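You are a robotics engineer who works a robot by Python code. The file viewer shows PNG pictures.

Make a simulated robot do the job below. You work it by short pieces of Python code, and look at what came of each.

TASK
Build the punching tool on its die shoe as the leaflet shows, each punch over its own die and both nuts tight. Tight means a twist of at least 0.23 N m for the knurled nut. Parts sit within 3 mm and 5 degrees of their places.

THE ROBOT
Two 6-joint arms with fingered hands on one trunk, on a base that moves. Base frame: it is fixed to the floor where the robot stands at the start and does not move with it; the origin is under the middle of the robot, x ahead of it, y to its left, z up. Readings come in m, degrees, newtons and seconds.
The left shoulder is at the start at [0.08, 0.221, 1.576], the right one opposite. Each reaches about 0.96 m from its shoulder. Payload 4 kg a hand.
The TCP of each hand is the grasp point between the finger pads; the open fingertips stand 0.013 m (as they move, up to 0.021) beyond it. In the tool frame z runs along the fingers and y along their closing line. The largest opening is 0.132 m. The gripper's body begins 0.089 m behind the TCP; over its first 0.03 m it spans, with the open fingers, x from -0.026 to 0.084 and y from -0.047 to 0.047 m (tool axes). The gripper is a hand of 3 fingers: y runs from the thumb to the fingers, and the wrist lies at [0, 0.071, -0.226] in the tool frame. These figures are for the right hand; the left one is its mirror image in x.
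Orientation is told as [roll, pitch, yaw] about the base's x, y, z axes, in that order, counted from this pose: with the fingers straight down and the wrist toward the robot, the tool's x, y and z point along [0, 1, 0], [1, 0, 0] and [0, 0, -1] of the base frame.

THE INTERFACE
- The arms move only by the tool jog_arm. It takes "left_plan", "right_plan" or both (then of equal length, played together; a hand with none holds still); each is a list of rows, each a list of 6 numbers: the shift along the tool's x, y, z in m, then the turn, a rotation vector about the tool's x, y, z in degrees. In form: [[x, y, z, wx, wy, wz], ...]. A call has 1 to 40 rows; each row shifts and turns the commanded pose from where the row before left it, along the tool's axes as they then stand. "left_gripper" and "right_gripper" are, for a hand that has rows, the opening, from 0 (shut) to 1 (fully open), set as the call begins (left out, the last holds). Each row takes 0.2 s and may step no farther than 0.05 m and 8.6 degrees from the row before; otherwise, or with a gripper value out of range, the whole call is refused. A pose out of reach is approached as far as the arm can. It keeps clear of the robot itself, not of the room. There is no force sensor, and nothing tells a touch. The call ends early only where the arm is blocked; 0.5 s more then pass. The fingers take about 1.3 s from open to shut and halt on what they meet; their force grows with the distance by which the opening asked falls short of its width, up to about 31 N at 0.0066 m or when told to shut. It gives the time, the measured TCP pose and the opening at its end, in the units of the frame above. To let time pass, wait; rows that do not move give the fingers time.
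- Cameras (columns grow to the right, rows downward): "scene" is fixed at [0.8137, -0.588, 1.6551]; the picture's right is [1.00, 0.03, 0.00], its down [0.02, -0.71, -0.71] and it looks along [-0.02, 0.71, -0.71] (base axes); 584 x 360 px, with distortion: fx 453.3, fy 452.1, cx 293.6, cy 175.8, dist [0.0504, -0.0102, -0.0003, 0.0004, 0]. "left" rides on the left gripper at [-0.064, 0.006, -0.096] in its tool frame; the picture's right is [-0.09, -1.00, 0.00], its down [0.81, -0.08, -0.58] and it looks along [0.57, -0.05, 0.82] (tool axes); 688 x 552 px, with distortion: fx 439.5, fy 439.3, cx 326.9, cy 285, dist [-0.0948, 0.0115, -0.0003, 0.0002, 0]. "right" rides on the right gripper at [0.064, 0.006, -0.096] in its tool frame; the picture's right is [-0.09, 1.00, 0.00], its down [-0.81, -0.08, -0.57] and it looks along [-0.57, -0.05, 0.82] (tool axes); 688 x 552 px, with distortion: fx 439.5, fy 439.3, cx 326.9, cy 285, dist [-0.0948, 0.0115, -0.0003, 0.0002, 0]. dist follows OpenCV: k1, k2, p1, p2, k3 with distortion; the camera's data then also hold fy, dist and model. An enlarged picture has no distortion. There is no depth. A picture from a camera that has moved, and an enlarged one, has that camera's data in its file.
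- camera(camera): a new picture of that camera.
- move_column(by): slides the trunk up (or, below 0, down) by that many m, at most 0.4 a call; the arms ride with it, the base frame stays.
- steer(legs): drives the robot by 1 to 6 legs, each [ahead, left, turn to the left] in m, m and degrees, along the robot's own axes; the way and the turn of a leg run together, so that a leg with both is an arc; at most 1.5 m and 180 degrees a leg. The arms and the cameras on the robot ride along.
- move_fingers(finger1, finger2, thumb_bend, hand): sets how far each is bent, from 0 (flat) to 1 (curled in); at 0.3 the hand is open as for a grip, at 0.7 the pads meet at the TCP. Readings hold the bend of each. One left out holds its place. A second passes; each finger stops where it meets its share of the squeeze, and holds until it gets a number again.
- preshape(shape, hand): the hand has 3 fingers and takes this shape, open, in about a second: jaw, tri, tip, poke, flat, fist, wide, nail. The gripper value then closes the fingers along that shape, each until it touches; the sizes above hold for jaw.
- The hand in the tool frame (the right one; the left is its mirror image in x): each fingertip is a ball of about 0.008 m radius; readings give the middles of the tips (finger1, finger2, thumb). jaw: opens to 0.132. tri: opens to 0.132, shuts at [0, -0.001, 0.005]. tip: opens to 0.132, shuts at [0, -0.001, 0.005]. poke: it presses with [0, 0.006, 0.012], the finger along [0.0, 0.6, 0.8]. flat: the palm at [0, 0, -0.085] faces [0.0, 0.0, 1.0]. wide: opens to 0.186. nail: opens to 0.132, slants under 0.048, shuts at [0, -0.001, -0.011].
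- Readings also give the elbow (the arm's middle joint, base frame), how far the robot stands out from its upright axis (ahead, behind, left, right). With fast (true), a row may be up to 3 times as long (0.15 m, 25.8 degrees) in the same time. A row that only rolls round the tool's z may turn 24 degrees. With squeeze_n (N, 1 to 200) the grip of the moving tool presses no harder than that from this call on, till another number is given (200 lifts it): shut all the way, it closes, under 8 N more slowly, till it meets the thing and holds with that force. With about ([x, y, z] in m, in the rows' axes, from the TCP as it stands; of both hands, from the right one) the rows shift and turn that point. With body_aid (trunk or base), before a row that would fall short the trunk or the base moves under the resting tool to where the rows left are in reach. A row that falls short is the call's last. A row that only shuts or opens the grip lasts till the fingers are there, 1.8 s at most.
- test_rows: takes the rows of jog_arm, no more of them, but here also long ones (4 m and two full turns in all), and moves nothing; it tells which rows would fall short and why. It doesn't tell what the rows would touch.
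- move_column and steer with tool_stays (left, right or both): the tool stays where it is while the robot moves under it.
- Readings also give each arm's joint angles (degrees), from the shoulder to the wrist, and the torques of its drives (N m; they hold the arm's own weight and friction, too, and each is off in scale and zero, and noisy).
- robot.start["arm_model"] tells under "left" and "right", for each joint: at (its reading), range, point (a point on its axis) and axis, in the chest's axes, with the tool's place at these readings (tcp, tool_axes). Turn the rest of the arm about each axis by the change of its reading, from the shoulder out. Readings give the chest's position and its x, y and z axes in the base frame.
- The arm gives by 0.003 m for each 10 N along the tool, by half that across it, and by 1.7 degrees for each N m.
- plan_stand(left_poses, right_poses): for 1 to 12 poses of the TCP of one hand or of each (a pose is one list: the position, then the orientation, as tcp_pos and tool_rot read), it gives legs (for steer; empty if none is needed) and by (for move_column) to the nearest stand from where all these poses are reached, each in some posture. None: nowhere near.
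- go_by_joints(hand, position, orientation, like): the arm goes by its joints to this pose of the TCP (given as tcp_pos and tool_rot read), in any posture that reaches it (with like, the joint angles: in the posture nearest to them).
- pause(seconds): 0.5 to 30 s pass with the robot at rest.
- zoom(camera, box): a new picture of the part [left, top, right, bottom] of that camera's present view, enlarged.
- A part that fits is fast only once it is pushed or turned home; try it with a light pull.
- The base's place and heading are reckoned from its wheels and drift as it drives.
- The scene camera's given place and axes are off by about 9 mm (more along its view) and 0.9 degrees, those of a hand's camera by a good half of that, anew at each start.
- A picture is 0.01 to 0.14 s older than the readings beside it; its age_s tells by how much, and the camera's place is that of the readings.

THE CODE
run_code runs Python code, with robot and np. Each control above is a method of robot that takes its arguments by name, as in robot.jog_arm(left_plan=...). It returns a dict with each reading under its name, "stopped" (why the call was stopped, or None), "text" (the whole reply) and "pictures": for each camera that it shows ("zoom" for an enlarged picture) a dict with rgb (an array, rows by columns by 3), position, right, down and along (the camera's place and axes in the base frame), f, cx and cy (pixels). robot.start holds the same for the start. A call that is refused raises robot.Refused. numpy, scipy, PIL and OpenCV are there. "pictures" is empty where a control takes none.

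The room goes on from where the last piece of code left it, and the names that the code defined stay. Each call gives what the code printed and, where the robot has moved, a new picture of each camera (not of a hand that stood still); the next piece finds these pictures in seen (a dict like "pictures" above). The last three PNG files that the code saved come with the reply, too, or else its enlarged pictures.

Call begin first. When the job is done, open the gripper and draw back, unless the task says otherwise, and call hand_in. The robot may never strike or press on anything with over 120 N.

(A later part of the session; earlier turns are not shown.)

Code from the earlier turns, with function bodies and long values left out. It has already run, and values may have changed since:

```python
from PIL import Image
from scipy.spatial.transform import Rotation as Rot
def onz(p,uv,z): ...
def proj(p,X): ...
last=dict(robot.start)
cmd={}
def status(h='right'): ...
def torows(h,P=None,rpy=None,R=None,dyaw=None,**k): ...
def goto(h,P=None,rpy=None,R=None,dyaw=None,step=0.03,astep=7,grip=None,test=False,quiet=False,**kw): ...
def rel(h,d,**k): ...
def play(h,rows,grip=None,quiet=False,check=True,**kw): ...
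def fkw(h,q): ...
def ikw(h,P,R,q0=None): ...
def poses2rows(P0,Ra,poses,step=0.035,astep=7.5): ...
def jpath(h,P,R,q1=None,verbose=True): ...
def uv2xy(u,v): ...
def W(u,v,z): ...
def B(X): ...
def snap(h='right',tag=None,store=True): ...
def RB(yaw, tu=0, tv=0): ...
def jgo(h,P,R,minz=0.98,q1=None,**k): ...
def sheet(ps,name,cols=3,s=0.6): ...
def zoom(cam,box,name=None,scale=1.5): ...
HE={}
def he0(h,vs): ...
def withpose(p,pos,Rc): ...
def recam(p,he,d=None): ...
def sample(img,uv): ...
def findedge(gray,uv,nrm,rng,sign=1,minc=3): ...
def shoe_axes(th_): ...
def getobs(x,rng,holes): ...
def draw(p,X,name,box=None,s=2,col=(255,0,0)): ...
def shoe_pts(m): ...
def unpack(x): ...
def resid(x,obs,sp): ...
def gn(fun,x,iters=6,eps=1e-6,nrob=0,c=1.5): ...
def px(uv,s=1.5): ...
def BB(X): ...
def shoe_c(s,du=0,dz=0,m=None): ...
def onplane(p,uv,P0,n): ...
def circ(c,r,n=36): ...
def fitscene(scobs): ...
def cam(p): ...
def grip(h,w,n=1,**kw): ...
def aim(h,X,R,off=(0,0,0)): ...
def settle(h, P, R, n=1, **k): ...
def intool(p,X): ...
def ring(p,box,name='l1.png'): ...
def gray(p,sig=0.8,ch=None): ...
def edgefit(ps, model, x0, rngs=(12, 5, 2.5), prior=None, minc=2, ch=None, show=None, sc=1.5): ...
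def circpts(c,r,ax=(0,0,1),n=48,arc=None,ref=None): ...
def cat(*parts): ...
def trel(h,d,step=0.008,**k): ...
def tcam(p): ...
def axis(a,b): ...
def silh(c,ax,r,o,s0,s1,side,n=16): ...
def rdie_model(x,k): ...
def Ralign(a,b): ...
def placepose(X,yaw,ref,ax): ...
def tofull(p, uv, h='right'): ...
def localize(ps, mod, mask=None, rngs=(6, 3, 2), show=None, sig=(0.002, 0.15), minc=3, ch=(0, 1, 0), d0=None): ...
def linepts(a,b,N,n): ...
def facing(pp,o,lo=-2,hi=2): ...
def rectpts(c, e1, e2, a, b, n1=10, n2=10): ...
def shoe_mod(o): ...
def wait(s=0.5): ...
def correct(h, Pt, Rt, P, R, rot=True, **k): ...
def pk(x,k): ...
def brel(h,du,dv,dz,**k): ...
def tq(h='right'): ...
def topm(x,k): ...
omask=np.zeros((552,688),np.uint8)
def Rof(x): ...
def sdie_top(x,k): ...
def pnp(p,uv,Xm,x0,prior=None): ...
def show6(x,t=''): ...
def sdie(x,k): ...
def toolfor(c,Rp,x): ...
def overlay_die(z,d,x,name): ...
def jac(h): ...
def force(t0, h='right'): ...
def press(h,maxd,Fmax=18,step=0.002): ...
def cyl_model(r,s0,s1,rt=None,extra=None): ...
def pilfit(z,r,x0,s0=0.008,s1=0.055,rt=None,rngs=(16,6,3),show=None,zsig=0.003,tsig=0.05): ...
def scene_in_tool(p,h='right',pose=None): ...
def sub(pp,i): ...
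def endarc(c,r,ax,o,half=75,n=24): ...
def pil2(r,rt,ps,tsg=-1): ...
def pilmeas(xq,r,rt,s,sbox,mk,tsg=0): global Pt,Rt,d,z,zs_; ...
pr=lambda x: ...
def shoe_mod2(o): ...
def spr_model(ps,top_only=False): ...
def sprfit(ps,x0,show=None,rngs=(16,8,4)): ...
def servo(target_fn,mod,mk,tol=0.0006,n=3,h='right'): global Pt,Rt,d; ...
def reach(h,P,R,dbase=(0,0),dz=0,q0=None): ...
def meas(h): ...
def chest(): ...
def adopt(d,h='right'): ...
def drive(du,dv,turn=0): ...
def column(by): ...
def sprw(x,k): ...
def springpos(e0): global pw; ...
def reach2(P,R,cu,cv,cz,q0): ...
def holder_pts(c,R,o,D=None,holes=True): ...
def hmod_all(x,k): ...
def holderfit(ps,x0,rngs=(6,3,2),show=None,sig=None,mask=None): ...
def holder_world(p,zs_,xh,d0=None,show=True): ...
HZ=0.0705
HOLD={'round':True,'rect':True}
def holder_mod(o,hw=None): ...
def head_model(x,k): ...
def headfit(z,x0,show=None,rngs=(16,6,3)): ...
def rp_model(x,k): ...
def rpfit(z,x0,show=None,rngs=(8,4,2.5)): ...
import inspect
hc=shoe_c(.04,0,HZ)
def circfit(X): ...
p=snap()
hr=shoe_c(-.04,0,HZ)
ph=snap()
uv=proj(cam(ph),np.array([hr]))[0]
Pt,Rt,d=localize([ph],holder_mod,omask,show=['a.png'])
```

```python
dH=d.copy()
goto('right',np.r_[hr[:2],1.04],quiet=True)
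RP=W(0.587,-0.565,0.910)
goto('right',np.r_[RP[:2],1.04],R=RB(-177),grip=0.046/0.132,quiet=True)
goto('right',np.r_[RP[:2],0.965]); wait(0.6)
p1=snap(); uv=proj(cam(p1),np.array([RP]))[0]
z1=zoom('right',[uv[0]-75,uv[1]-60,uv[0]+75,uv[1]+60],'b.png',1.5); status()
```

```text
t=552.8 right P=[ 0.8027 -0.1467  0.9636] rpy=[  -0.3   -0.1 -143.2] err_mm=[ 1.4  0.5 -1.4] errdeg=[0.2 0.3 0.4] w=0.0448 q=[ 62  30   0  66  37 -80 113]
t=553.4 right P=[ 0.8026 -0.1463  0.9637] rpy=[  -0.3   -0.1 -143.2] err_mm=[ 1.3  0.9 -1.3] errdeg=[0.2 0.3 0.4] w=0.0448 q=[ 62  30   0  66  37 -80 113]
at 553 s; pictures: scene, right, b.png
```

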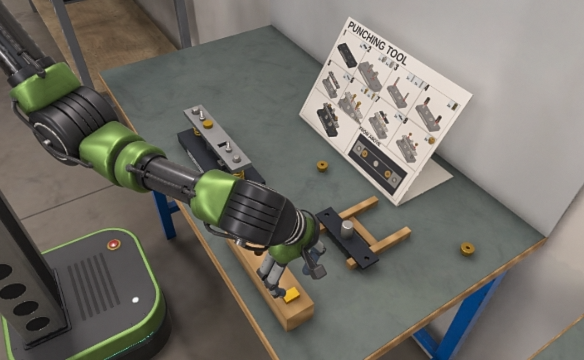

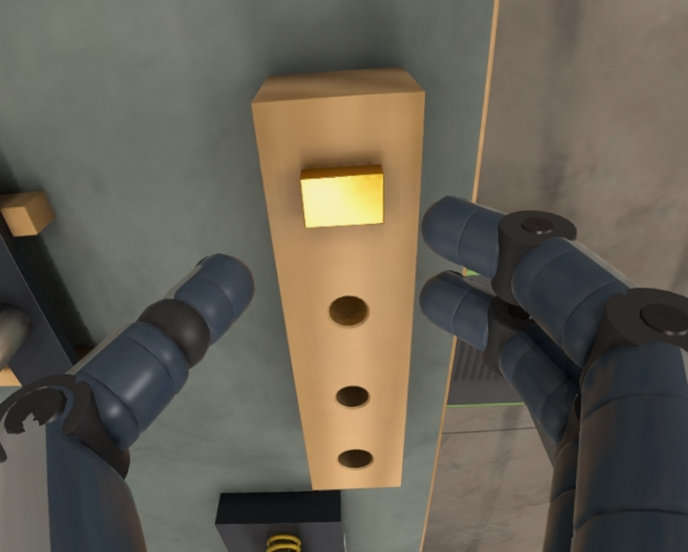

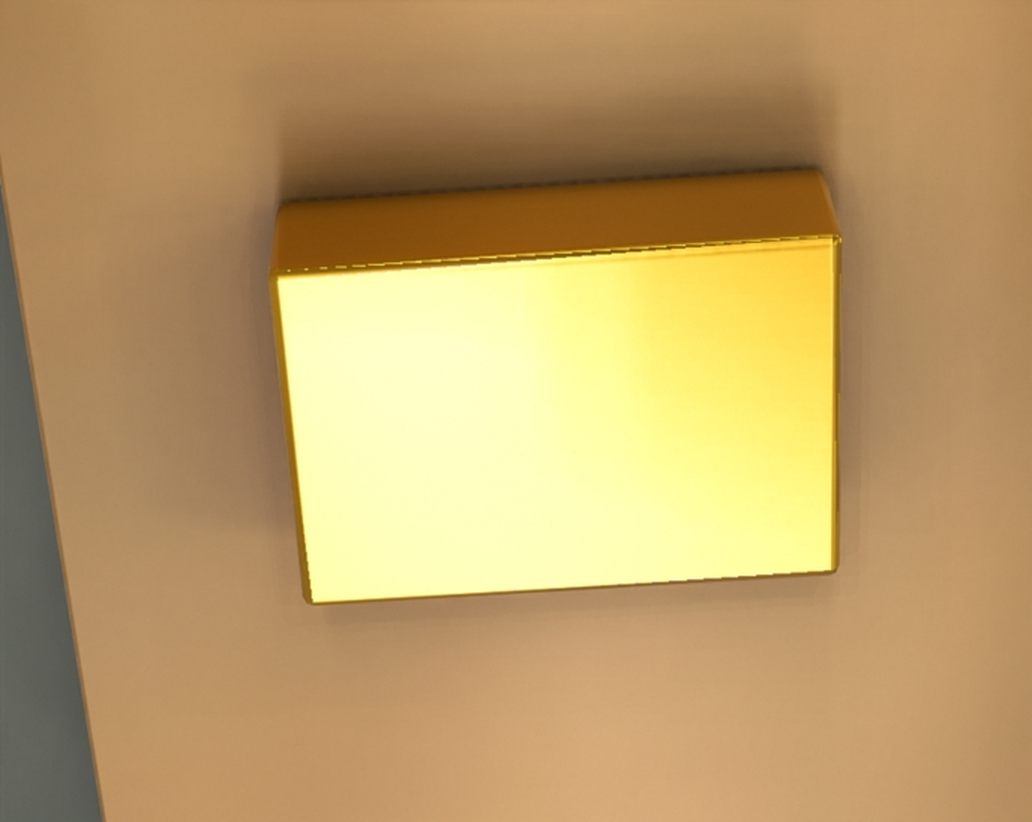

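```python
c=cam(z1)
top=np.array([(271,272),(841,235),(838,573),(305,605)])/1.5
bot=np.array([(279,205),(824,169)])/1.5
for zt in (0.908,0.910,0.912):
    X=onz(c,top,zt); Xb=onz(c,bot,zt-0.010)
    Bq=np.array([B(x) for x in X]); print(zt,'centre',Bq.mean(0),'sides',[round(np.linalg.norm(X[i]-X[(i+1)%4])*1000,2) for i in range(4)])
    e=(Bq[0]-Bq[1]+Bq[3]-Bq[2]); f=(Bq[3]-Bq[0]+Bq[2]-Bq[1]); print(' ang',np.degrees(np.arctan2(e[1],e[0])),np.degrees(np.arctan2(-f[0],f[1])),'bot-top',[np.round(B(Xb[i]-X[i])*1000,2) for i in range(2)])
```

```text
0.908 centre [ 0.5845 -0.5634  0.908 ] sides [np.float64(30.12), np.float64(19.93), np.float64(30.25), np.float64(19.91)]
 ang 1.5886337182304742 1.4319153620467813 bot-top [array([  0.06,   0.13, -10.  ]), array([ -0.13,   0.12, -10.  ])]
0.91 centre [ 0.5845 -0.5643  0.91  ] sides [np.float64(29.72), np.float64(19.66), np.float64(29.85), np.float64(19.65)]
 ang 1.5886337182306802 1.431915362046982 bot-top [array([  0.07,   0.18, -10.  ]), array([ -0.15,   0.17, -10.  ])]
0.912 centre [ 0.5846 -0.5653  0.912 ] sides [np.float64(29.32), np.float64(19.39), np.float64(29.44), np.float64(19.38)]
 ang 1.5886337182305643 1.431915362047028 bot-top [array([  0.08,   0.23, -10.  ]), array([ -0.16,   0.22, -10.  ])]
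at 553 s; pictures: none, as the robot has not moved
```

```python
RP=W(0.5845,-0.5638,0.909)
Rg=RB(-178.5-0.3)@Rot.from_rotvec(np.radians([-1.5,0,0])).as_matrix()
print('y axis z comp',Rg[2,1])
grip('right',0.040,n=3)
goto('right',np.r_[RP[:2],0.9215],R=Rg,step=0.012); wait(0.6)
def rhead_mod(x,k=0,o=None):
    o=HE['right'][0] if o is None else o
    R=Rof(x); e1,e2,e3=R.T
    return cat(rectpts(x[:3],e1,e2,0.020,0.030,14,22)+(-1,))
p2=snap(); 
z2=zoom('right',[250,175,430,319],'b.png',1.5); status(); print(last['right_fingertips'])
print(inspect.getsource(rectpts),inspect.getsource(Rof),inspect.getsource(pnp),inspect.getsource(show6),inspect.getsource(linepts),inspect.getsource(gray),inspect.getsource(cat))
```

```text
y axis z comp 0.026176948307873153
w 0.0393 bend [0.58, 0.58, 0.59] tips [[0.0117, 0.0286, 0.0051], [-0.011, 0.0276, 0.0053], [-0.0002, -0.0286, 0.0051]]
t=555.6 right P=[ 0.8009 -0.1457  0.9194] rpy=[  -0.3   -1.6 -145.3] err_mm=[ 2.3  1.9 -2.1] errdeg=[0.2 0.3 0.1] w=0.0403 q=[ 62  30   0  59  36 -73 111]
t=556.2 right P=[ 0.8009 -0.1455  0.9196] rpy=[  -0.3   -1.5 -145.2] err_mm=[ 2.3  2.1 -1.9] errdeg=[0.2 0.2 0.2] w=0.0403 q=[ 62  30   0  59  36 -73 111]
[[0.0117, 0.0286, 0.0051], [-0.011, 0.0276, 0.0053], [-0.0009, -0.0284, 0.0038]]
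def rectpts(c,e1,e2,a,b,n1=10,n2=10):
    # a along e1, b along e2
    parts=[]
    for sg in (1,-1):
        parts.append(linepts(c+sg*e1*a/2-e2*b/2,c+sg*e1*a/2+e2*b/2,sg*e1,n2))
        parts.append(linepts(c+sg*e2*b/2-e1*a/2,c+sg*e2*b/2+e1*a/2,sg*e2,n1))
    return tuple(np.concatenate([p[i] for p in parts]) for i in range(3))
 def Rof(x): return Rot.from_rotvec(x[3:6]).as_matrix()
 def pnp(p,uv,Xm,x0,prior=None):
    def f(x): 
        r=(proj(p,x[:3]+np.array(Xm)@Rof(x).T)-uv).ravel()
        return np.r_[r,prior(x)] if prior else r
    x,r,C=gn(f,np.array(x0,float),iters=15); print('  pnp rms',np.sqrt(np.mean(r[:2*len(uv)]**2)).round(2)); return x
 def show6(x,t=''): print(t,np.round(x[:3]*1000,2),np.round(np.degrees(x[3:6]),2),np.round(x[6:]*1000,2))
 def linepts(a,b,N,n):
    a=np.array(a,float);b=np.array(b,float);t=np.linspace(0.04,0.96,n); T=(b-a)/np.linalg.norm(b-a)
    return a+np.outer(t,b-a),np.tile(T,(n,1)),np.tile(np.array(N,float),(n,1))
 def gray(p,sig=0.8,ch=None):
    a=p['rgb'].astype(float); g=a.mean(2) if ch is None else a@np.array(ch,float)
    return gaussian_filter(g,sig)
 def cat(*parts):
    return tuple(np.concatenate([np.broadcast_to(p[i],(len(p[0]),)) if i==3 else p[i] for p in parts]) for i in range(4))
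at 556 s; pictures: scene, right, b.png
```

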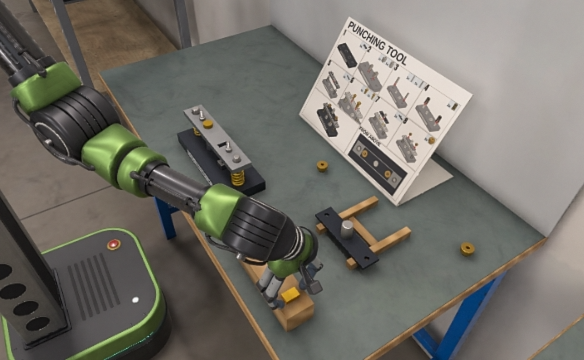

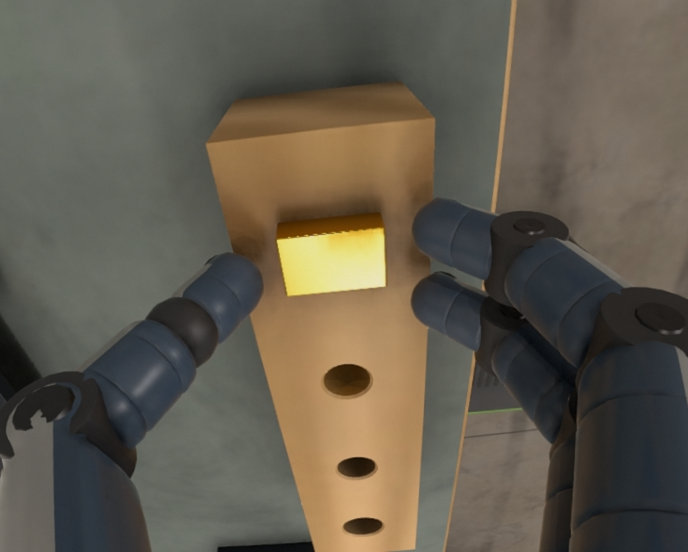

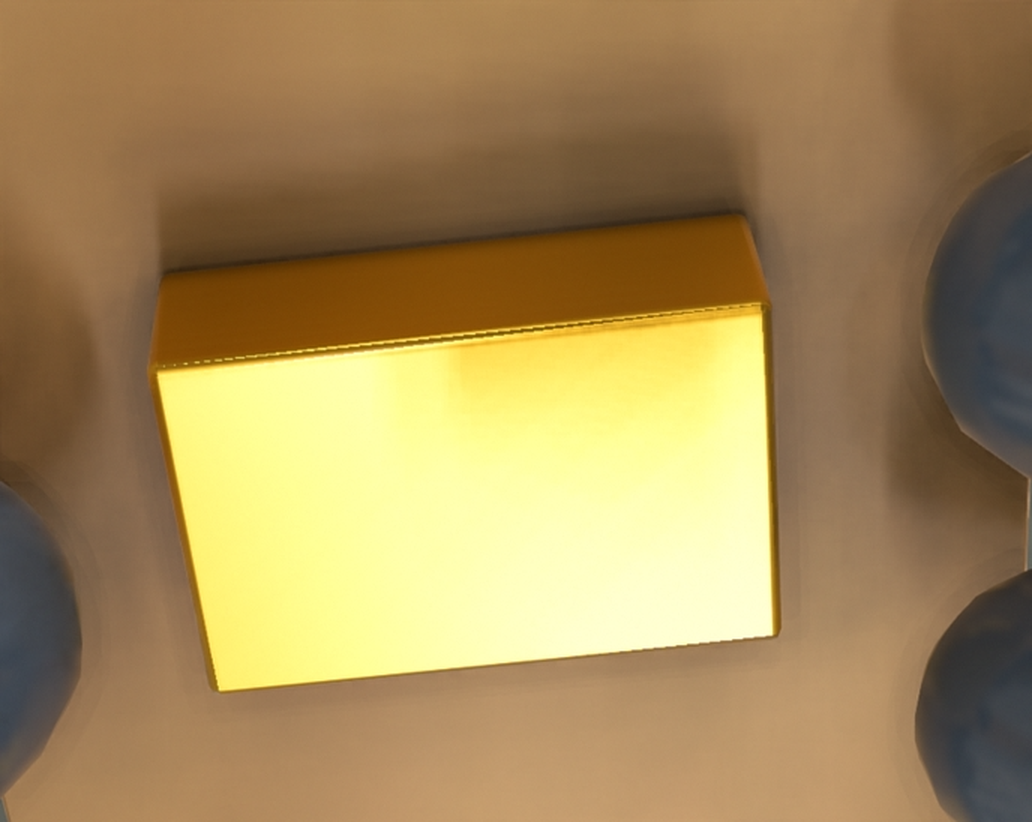

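```python
HM=np.array([(.01,-.015,0),(.01,.015,0),(-.01,.015,0),(-.01,-.015,0),(.01,-.015,.01),(.01,.015,.01)])
uv=np.array([(148,368),(771,301),(781,636),(213,693),(161,273),(746,212)])/1.5
xq=pnp(tcam(z2),uv,HM,[0,0,0.01,0,0,0]); show6(xq)
P,R=meas('right'); print(B(P+R@xq[:3]))
```

```text
pnp rms 1.15
 [ 0.14 -0.03 11.19] [ 1.63  0.54 -0.32] []
[ 0.5873 -0.5634  0.9084]
at 556 s; pictures: none, as the robot has not moved
```

```python
rel('right',[0,0,-0.004],quiet=True)
press('right',0.006,Fmax=3,step=0.0015)
grip('right',0,squeeze_n=10); wait(1.0); status(); print(last['right_fingertips'])
z2=zoom('right',[250,190,430,334],'a.png',1.5)
rel('right',[0,0,0.008],step=0.004,quiet=True); wait(0.5); status()
z3=zoom('right',[250,190,430,334],'b.png',1.5)
```

```text
d=2 z=0.9151 ez=-0.9 F=[ 0.7 -0.5 -0.9]
  d=3 z=0.9137 ez=-0.8 F=[0.4 0.  0.7]
  d=5 z=0.9135 ez=0.5 F=[ 1.6 -0.2  2. ]
  d=6 z=0.9135 ez=2.0 F=[-0.5  0.8  7.4]
w 0.033 bend [0.6, 0.62, 0.59] tips [[0.0119, 0.0234, 0.0046], [-0.0113, 0.0204, 0.0041], [-0.0002, -0.0285, 0.0054]]
t=560.5 right P=[ 0.7999 -0.146   0.9137] rpy=[   0.1   -1.7 -145.4] err_mm=[1.3 1.6 2.2] errdeg=[-0.2  0.1 -0. ] w=0.0313 q=[ 61  30   0  58  36 -72 110]
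[[0.0116, 0.0196, 0.0059], [-0.0117, 0.0192, 0.0054], [0.0, -0.0282, 0.0032]]
t=562.0 right P=[ 0.8002 -0.1457  0.9211] rpy=[   0.    -1.5 -145.2] err_mm=[1.6 1.9 1.6] errdeg=[ 0.  -0.   0.2] w=0.0210 q=[ 62  30   0  60  36 -73 111]
at 562 s; pictures: scene, right, a.png, b.png
```

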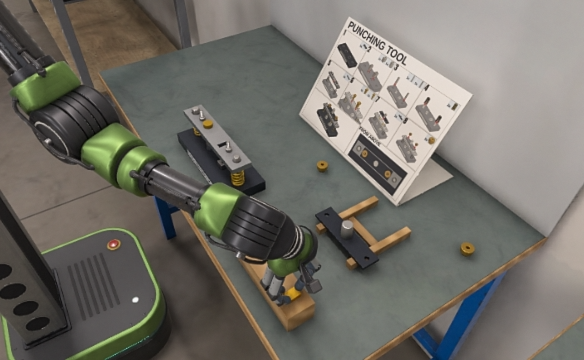

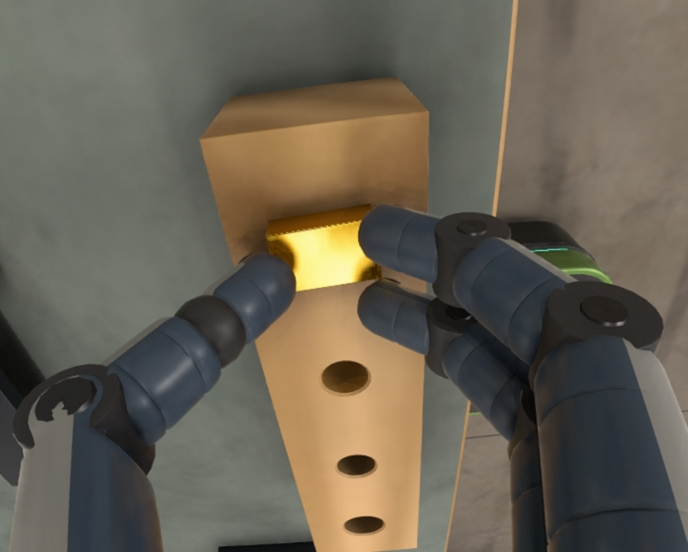

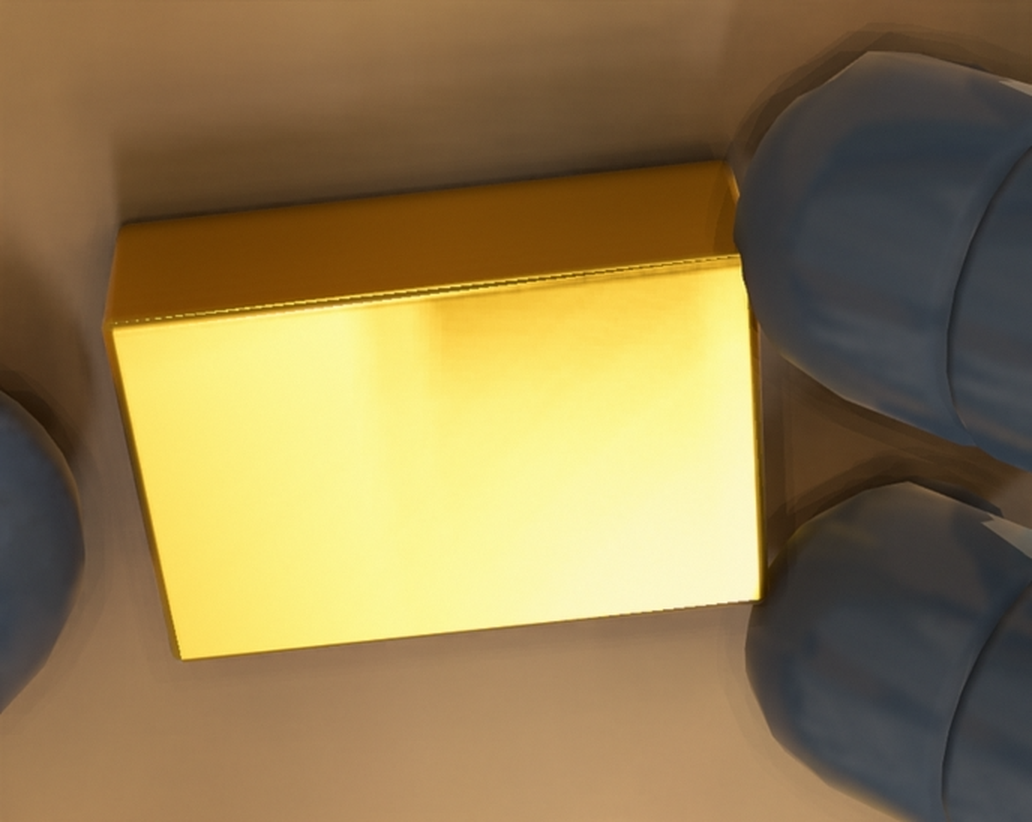

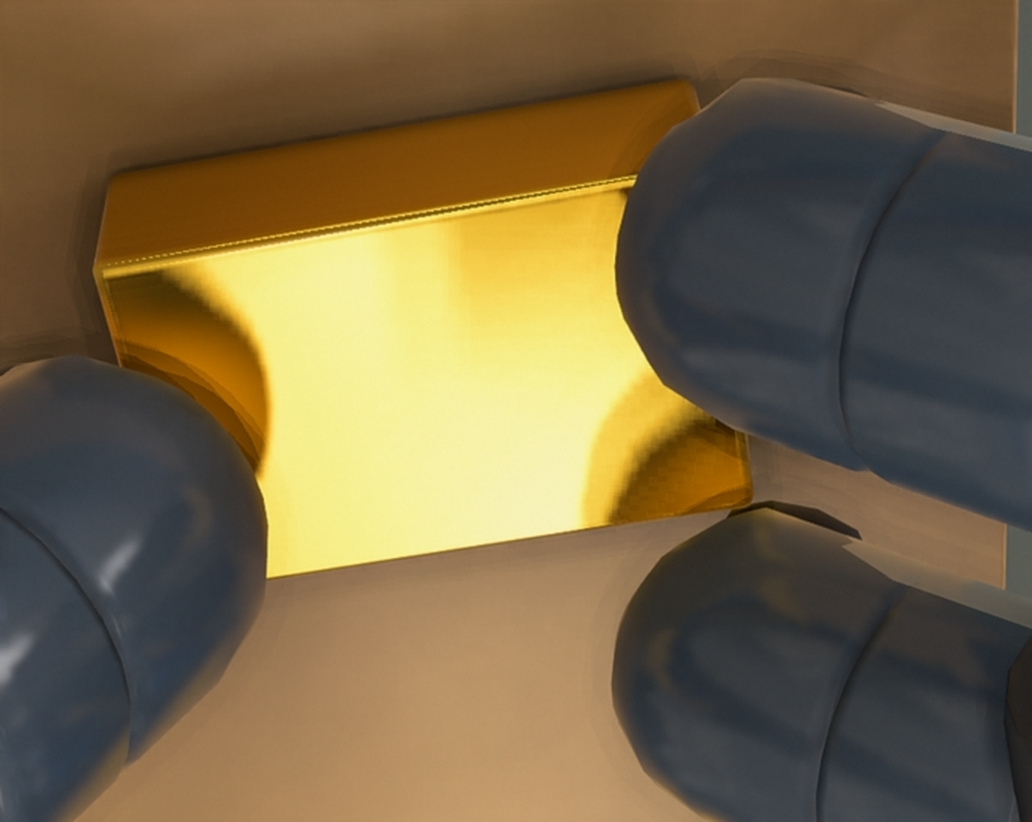

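```python
rel('right',[0,0,0.004],quiet=True)
grip('right',0.040,n=4); wait(0.5)
rel('right',[0,0,-0.006],step=0.003,quiet=True); status()
z2=zoom('right',[250,175,430,319],'a.png',1.5)
```

```text
w 0.0393 bend [0.58, 0.58, 0.58] tips [[0.0123, 0.0281, 0.0051], [-0.012, 0.0281, 0.005], [0.0004, -0.0285, 0.0044]]
t=565.6 right P=[ 0.7994 -0.1453  0.9148] rpy=[  -0.3   -1.6 -145.2] err_mm=[ 0.8  2.3 -2.7] errdeg=[0.2 0.3 0.2] w=0.0393 q=[ 62  30   0  58  36 -73 110]
at 566 s; pictures: scene, right, a.png
```

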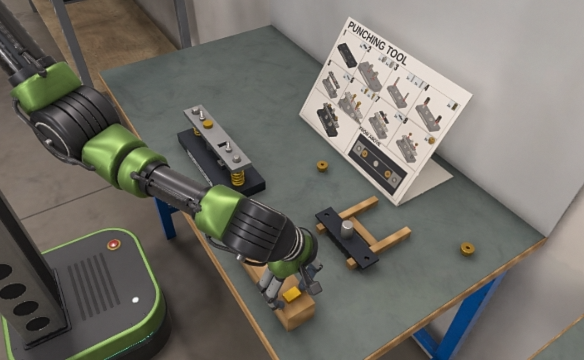

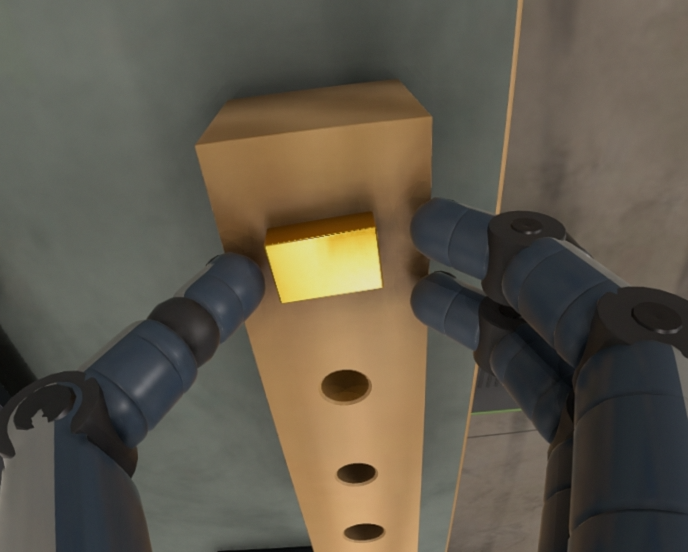

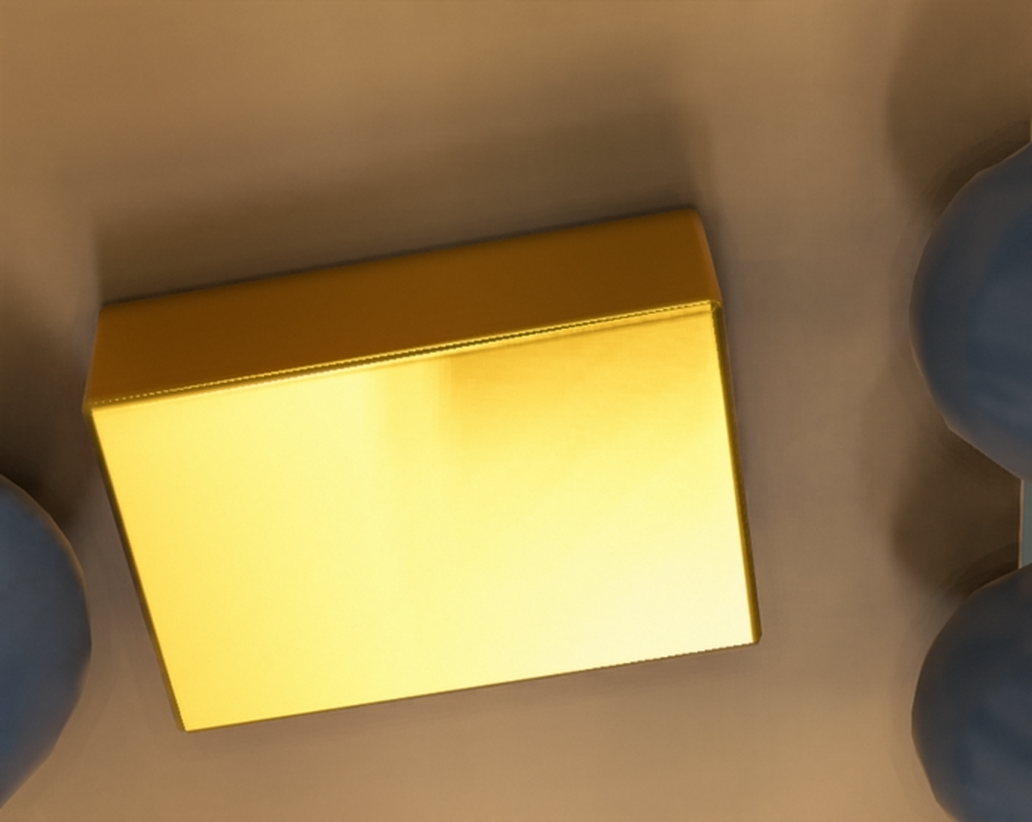

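```python
uv=np.array([(83,405),(721,300),(762,641),(181,733),(101,305),(699,207)])/1.5
xq=pnp(tcam(z2),uv,HM,[0,0,0.01,0,0,0]); show6(xq)
P,R=meas('right'); print(B(P+R@xq[:3]))
```

```text
pnp rms 1.37
 [ 1.66 -1.98  7.23] [ 1.78  0.78 -4.03] []
[ 0.5882 -0.5639  0.9075]
at 566 s; pictures: none, as the robot has not moved
```

```python
Pc,Rc=cmd['right']
goto('right',Pc+Rc@np.array([0.0012,-0.0016,0.0004]),R=Rc@Rot.from_rotvec([0,0,np.radians(-2)]).as_matrix()); wait(0.5); status()
z2=zoom('right',[250,190,430,334],'a.png',1.5)
```

```text
t=566.1 right P=[ 0.8014 -0.1462  0.9164] rpy=[  -0.2   -1.5 -143.3] err_mm=[ 0.8  1.5 -0.7] errdeg=[0.1 0.1 0.1] w=0.0393 q=[ 62  31   0  57  36 -73 108]
t=566.6 right P=[ 0.8012 -0.1461  0.9162] rpy=[  -0.2   -1.7 -143.3] err_mm=[ 0.6  1.6 -0.9] errdeg=[-0.   0.2  0.1] w=0.0393 q=[ 62  31   0  57  36 -73 108]
at 567 s; pictures: scene, a.png
```

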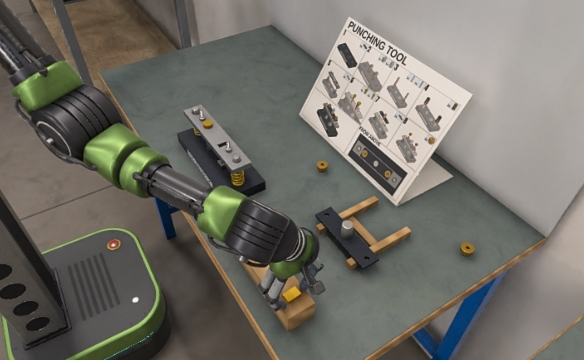

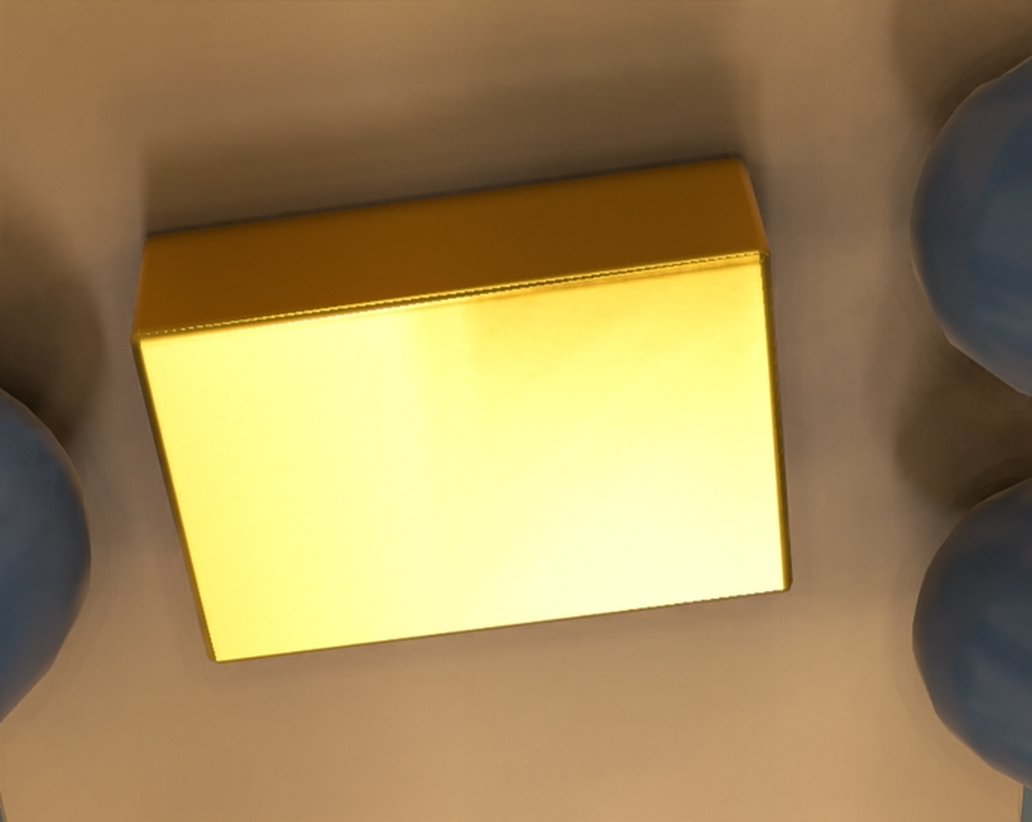

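```python
press('right',0.002,Fmax=3,step=0.001)
if meas('right')[0][2]>0.9146: press('right',0.001,Fmax=3,step=0.001)
grip('right',0,squeeze_n=10); wait(1.0); status(); print(last['right_fingertips'])
z2=zoom('right',[250,190,430,334],'a.png',1.5)
```

```text
d=1 z=0.9154 ez=-0.7 F=[ 0.6 -0.3 -2. ]
  d=2 z=0.9130 ez=-2.1 F=[ 0.6 -0.   0.6]
w 0.0311 bend [0.64, 0.64, 0.58] tips [[0.0121, 0.0186, 0.0054], [-0.0116, 0.0176, 0.0053], [0.0004, -0.0285, 0.0044]]
t=570.2 right P=[ 0.8012 -0.1464  0.9129] rpy=[  -0.2   -1.7 -143.5] err_mm=[ 0.6  1.3 -2.2] errdeg=[-0.   0.2 -0.1] w=0.0309 q=[ 62  30   0  57  36 -73 108]
[[0.0121, 0.0186, 0.0054], [-0.0116, 0.0176, 0.0053], [0.0004, -0.0285, 0.0044]]
at 570 s; pictures: scene, right, a.png
```

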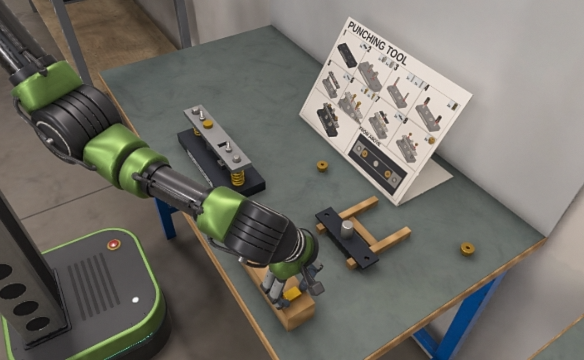

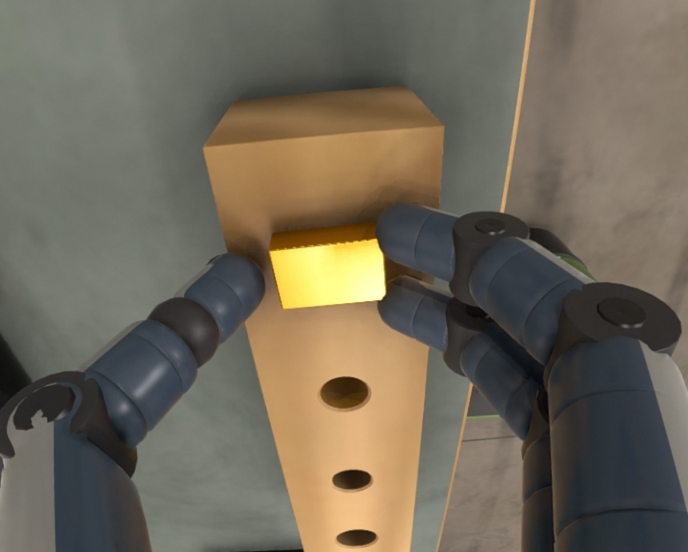

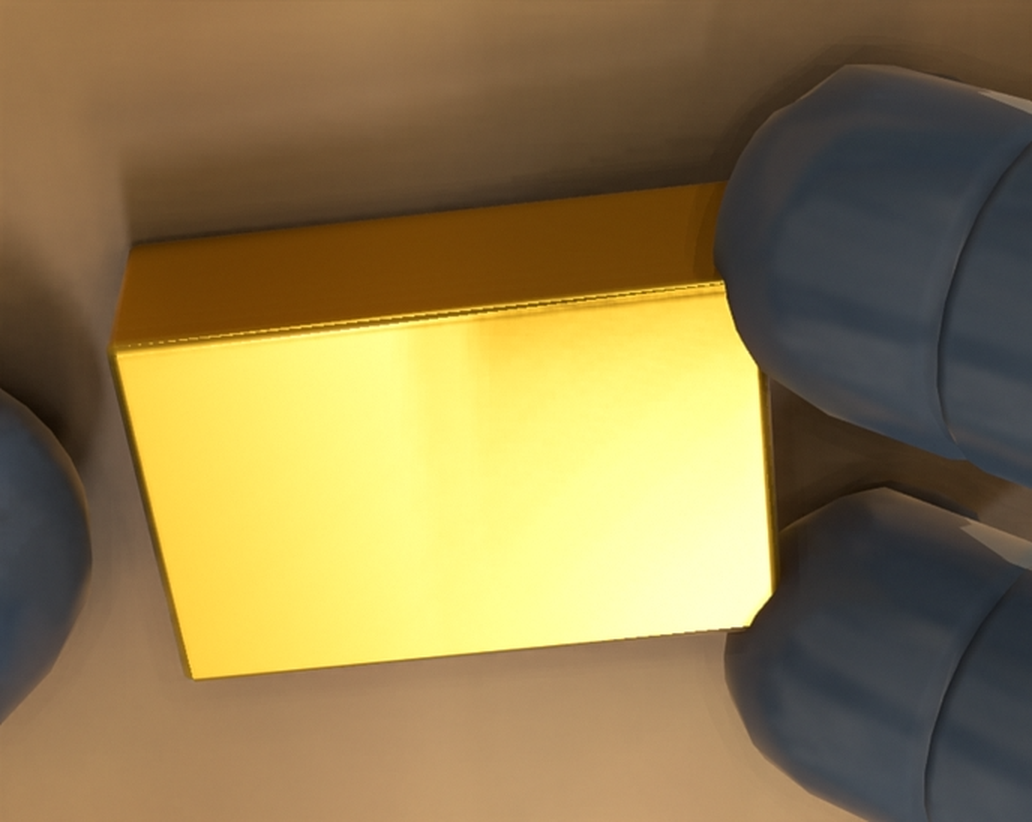

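```python
grip('right',0.041,n=4); wait(0.5)
Pc,Rc=cmd['right']
goto('right',Pc+np.array([0,0,0.0003]),R=Rc@Rot.from_rotvec([np.radians(1.7),0,0]).as_matrix()); wait(0.5); status()
grip('right',0.034,n=3); wait(0.5); print(last['right_fingertips'])
z2=zoom('right',[250,190,430,334],'a.png',1.5)
```

```text
w 0.0367 bend [0.6, 0.6, 0.58] tips [[0.0118, 0.0236, 0.0043], [-0.0123, 0.024, 0.0052], [-0.0001, -0.0297, 0.0042]]
t=575.5 right P=[ 0.8012 -0.1465  0.9134] rpy=[  -0.2    0.2 -143.1] err_mm=[ 0.6  1.2 -2. ] errdeg=[0.1 0.1 0.3] w=0.0364 q=[ 62  30   0  58  38 -73 107]
t=576.0 right P=[ 0.8014 -0.1464  0.9134] rpy=[  -0.2    0.  -143.3] err_mm=[ 0.8  1.3 -2. ] errdeg=[-0.   0.2  0.1] w=0.0364 q=[ 62  30   0  58  38 -73 107]
w 0.0337 bend [0.6, 0.6, 0.6] tips [[0.0118, 0.0236, 0.0043], [-0.0119, 0.0234, 0.0049], [-0.0008, -0.025, 0.0042]]
[[0.0118, 0.0236, 0.0043], [-0.0119, 0.0234, 0.0049], [0.0001, -0.0255, 0.0045]]
at 577 s; pictures: scene, right, a.png
```

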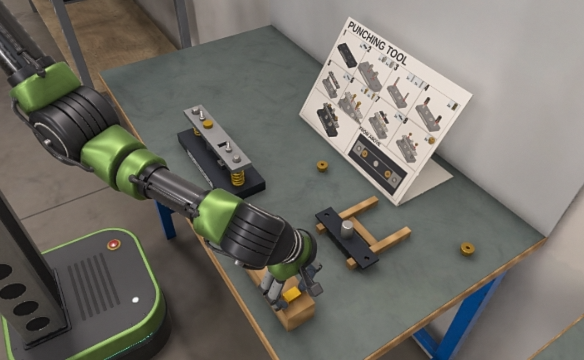

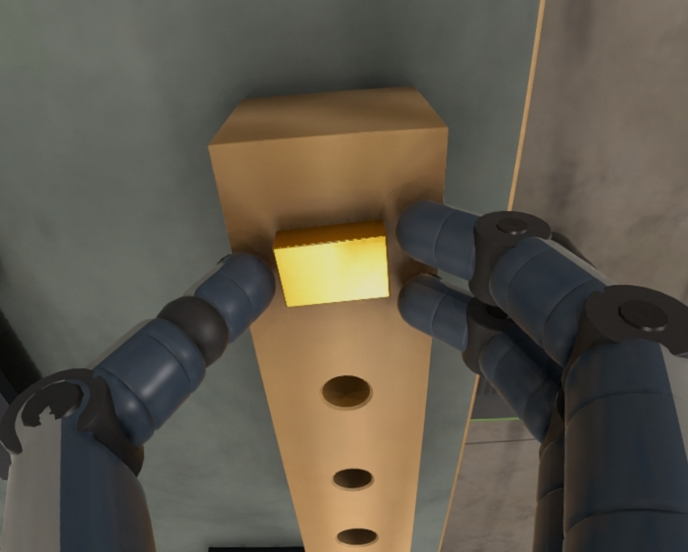

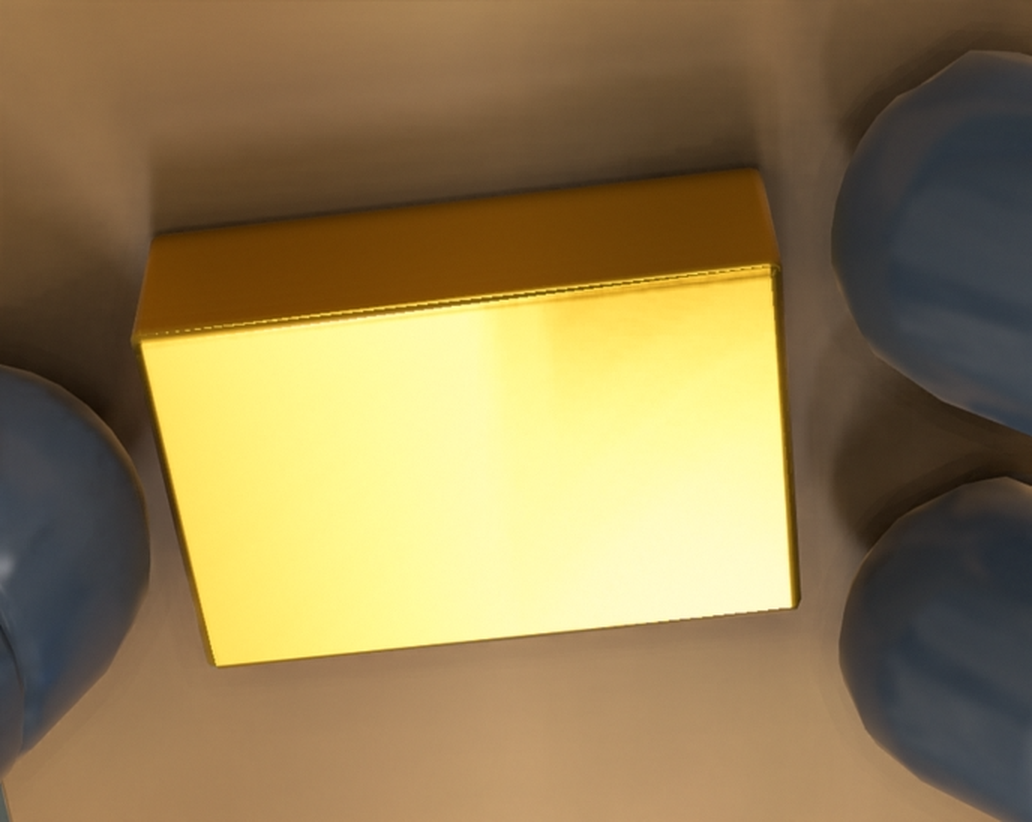

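```python
grip('right',0,squeeze_n=10); wait(1.0); status(); print(last['right_fingertips'])
z2=zoom('right',[250,190,430,334],'a.png',1.5)
```

```text
w 0.0274 bend [0.62, 0.62, 0.62] tips [[0.0117, 0.0207, 0.0053], [-0.0119, 0.0213, 0.0058], [0.0001, -0.0224, 0.0037]]
t=579.0 right P=[ 0.8011 -0.1455  0.9153] rpy=[  -0.2    0.2 -143.3] err_mm=[ 0.5  2.2 -0.1] errdeg=[0.1 0.1 0.1] w=0.0261 q=[ 62  30   0  58  38 -73 107]
[[0.0117, 0.0207, 0.0053], [-0.0115, 0.0205, 0.0051], [0.0002, -0.0222, 0.0037]]
at 579 s; pictures: scene, right, a.png
```

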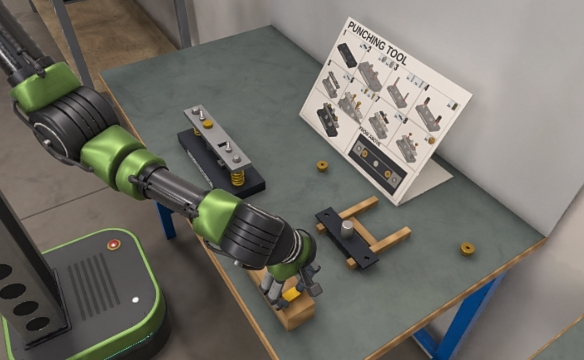

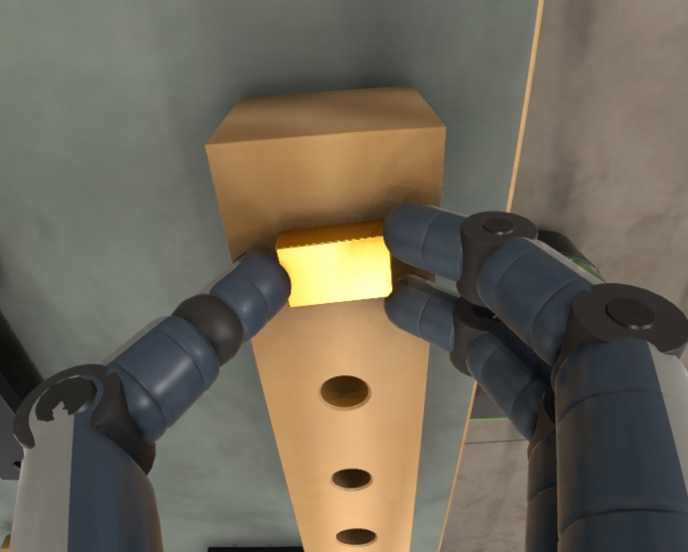

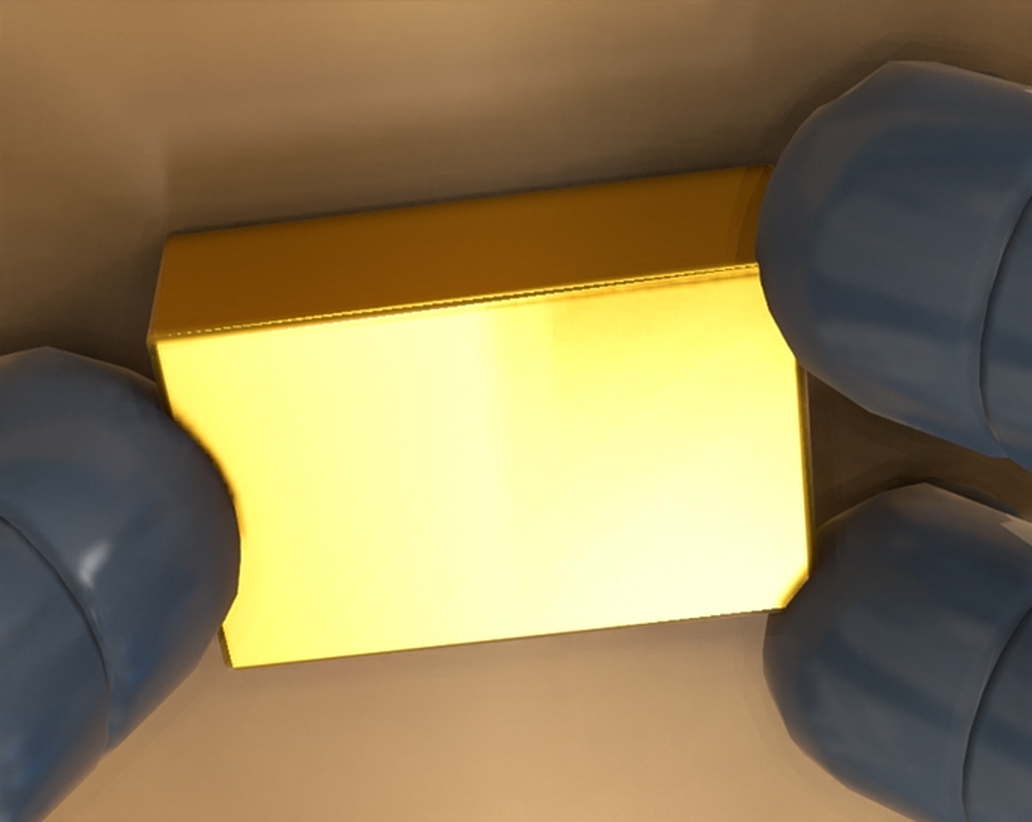

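```python
rel('right',[0,0,0.008],step=0.003,quiet=True); wait(1.5); status(); print(last['right_fingertips'])
z3=zoom('right',[250,190,430,334],'b.png',1.5)
```

```text
t=581.6 right P=[ 0.8012 -0.1462  0.9216] rpy=[  -0.2    0.2 -143.3] err_mm=[ 0.6  1.5 -1.8] errdeg=[0.1 0.1 0.1] w=0.0260 q=[ 62  30   0  59  38 -74 108]
[[0.0117, 0.0207, 0.0053], [-0.0116, 0.0205, 0.0053], [0.0002, -0.0222, 0.0037]]
at 582 s; pictures: scene, right, b.png
```

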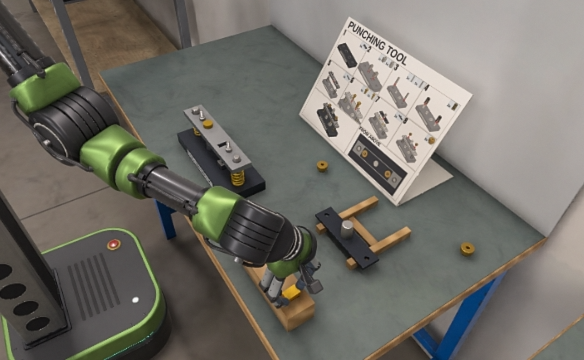

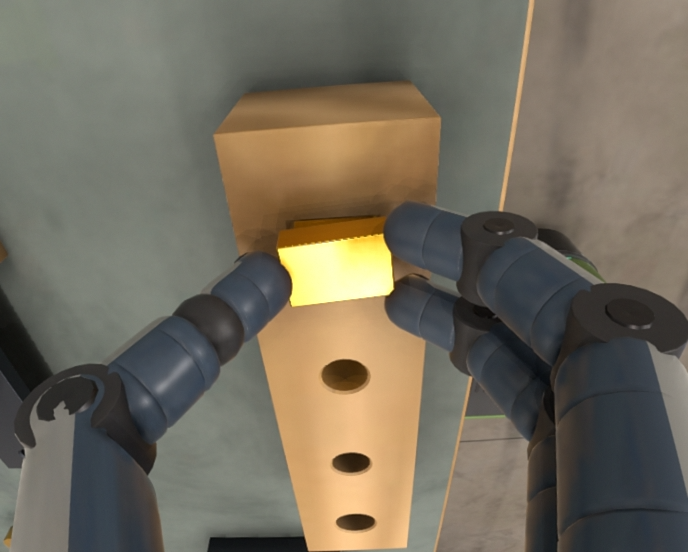

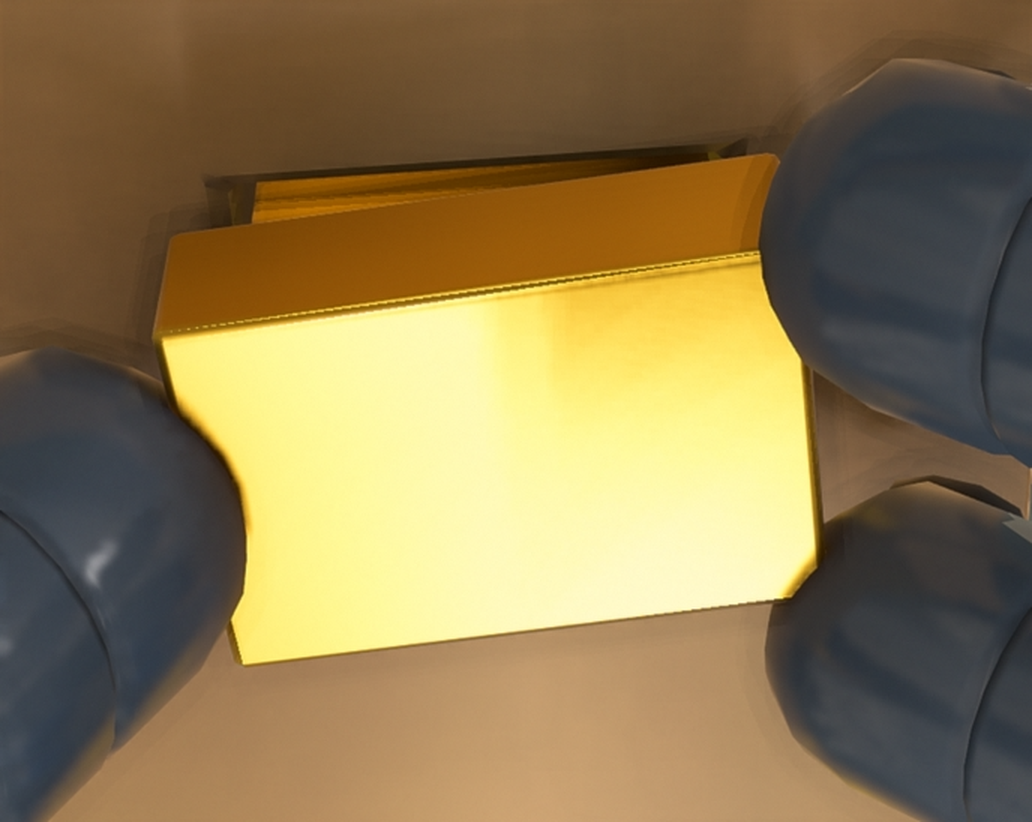

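```python
Pc,Rc=cmd['right']
goto('right',Pc+np.array([0,0,0.012]),R=Rc@Rot.from_rotvec([0,0,np.radians(2.3)]).as_matrix(),step=0.004); wait(2); status(); print(last['right_fingertips'])
z3=zoom('right',[250,160,430,304],'b.png',1.5)
```

```text
t=582.8 right P=[ 0.8023 -0.1463  0.9346] rpy=[  -0.3    0.1 -145.2] err_mm=[ 1.7  1.4 -0.8] errdeg=[0.1 0.2 0.5] w=0.0259 q=[ 62  29   0  62  37 -75 112]
t=584.8 right P=[ 0.8022 -0.1462  0.9346] rpy=[  -0.3    0.1 -145.2] err_mm=[ 1.6  1.5 -0.8] errdeg=[0.1 0.2 0.5] w=0.0259 q=[ 62  29   0  62  37 -75 112]
[[0.0117, 0.0207, 0.0053], [-0.0116, 0.0205, 0.0053], [0.0002, -0.0222, 0.0037]]
at 585 s; pictures: scene, right, b.png
```

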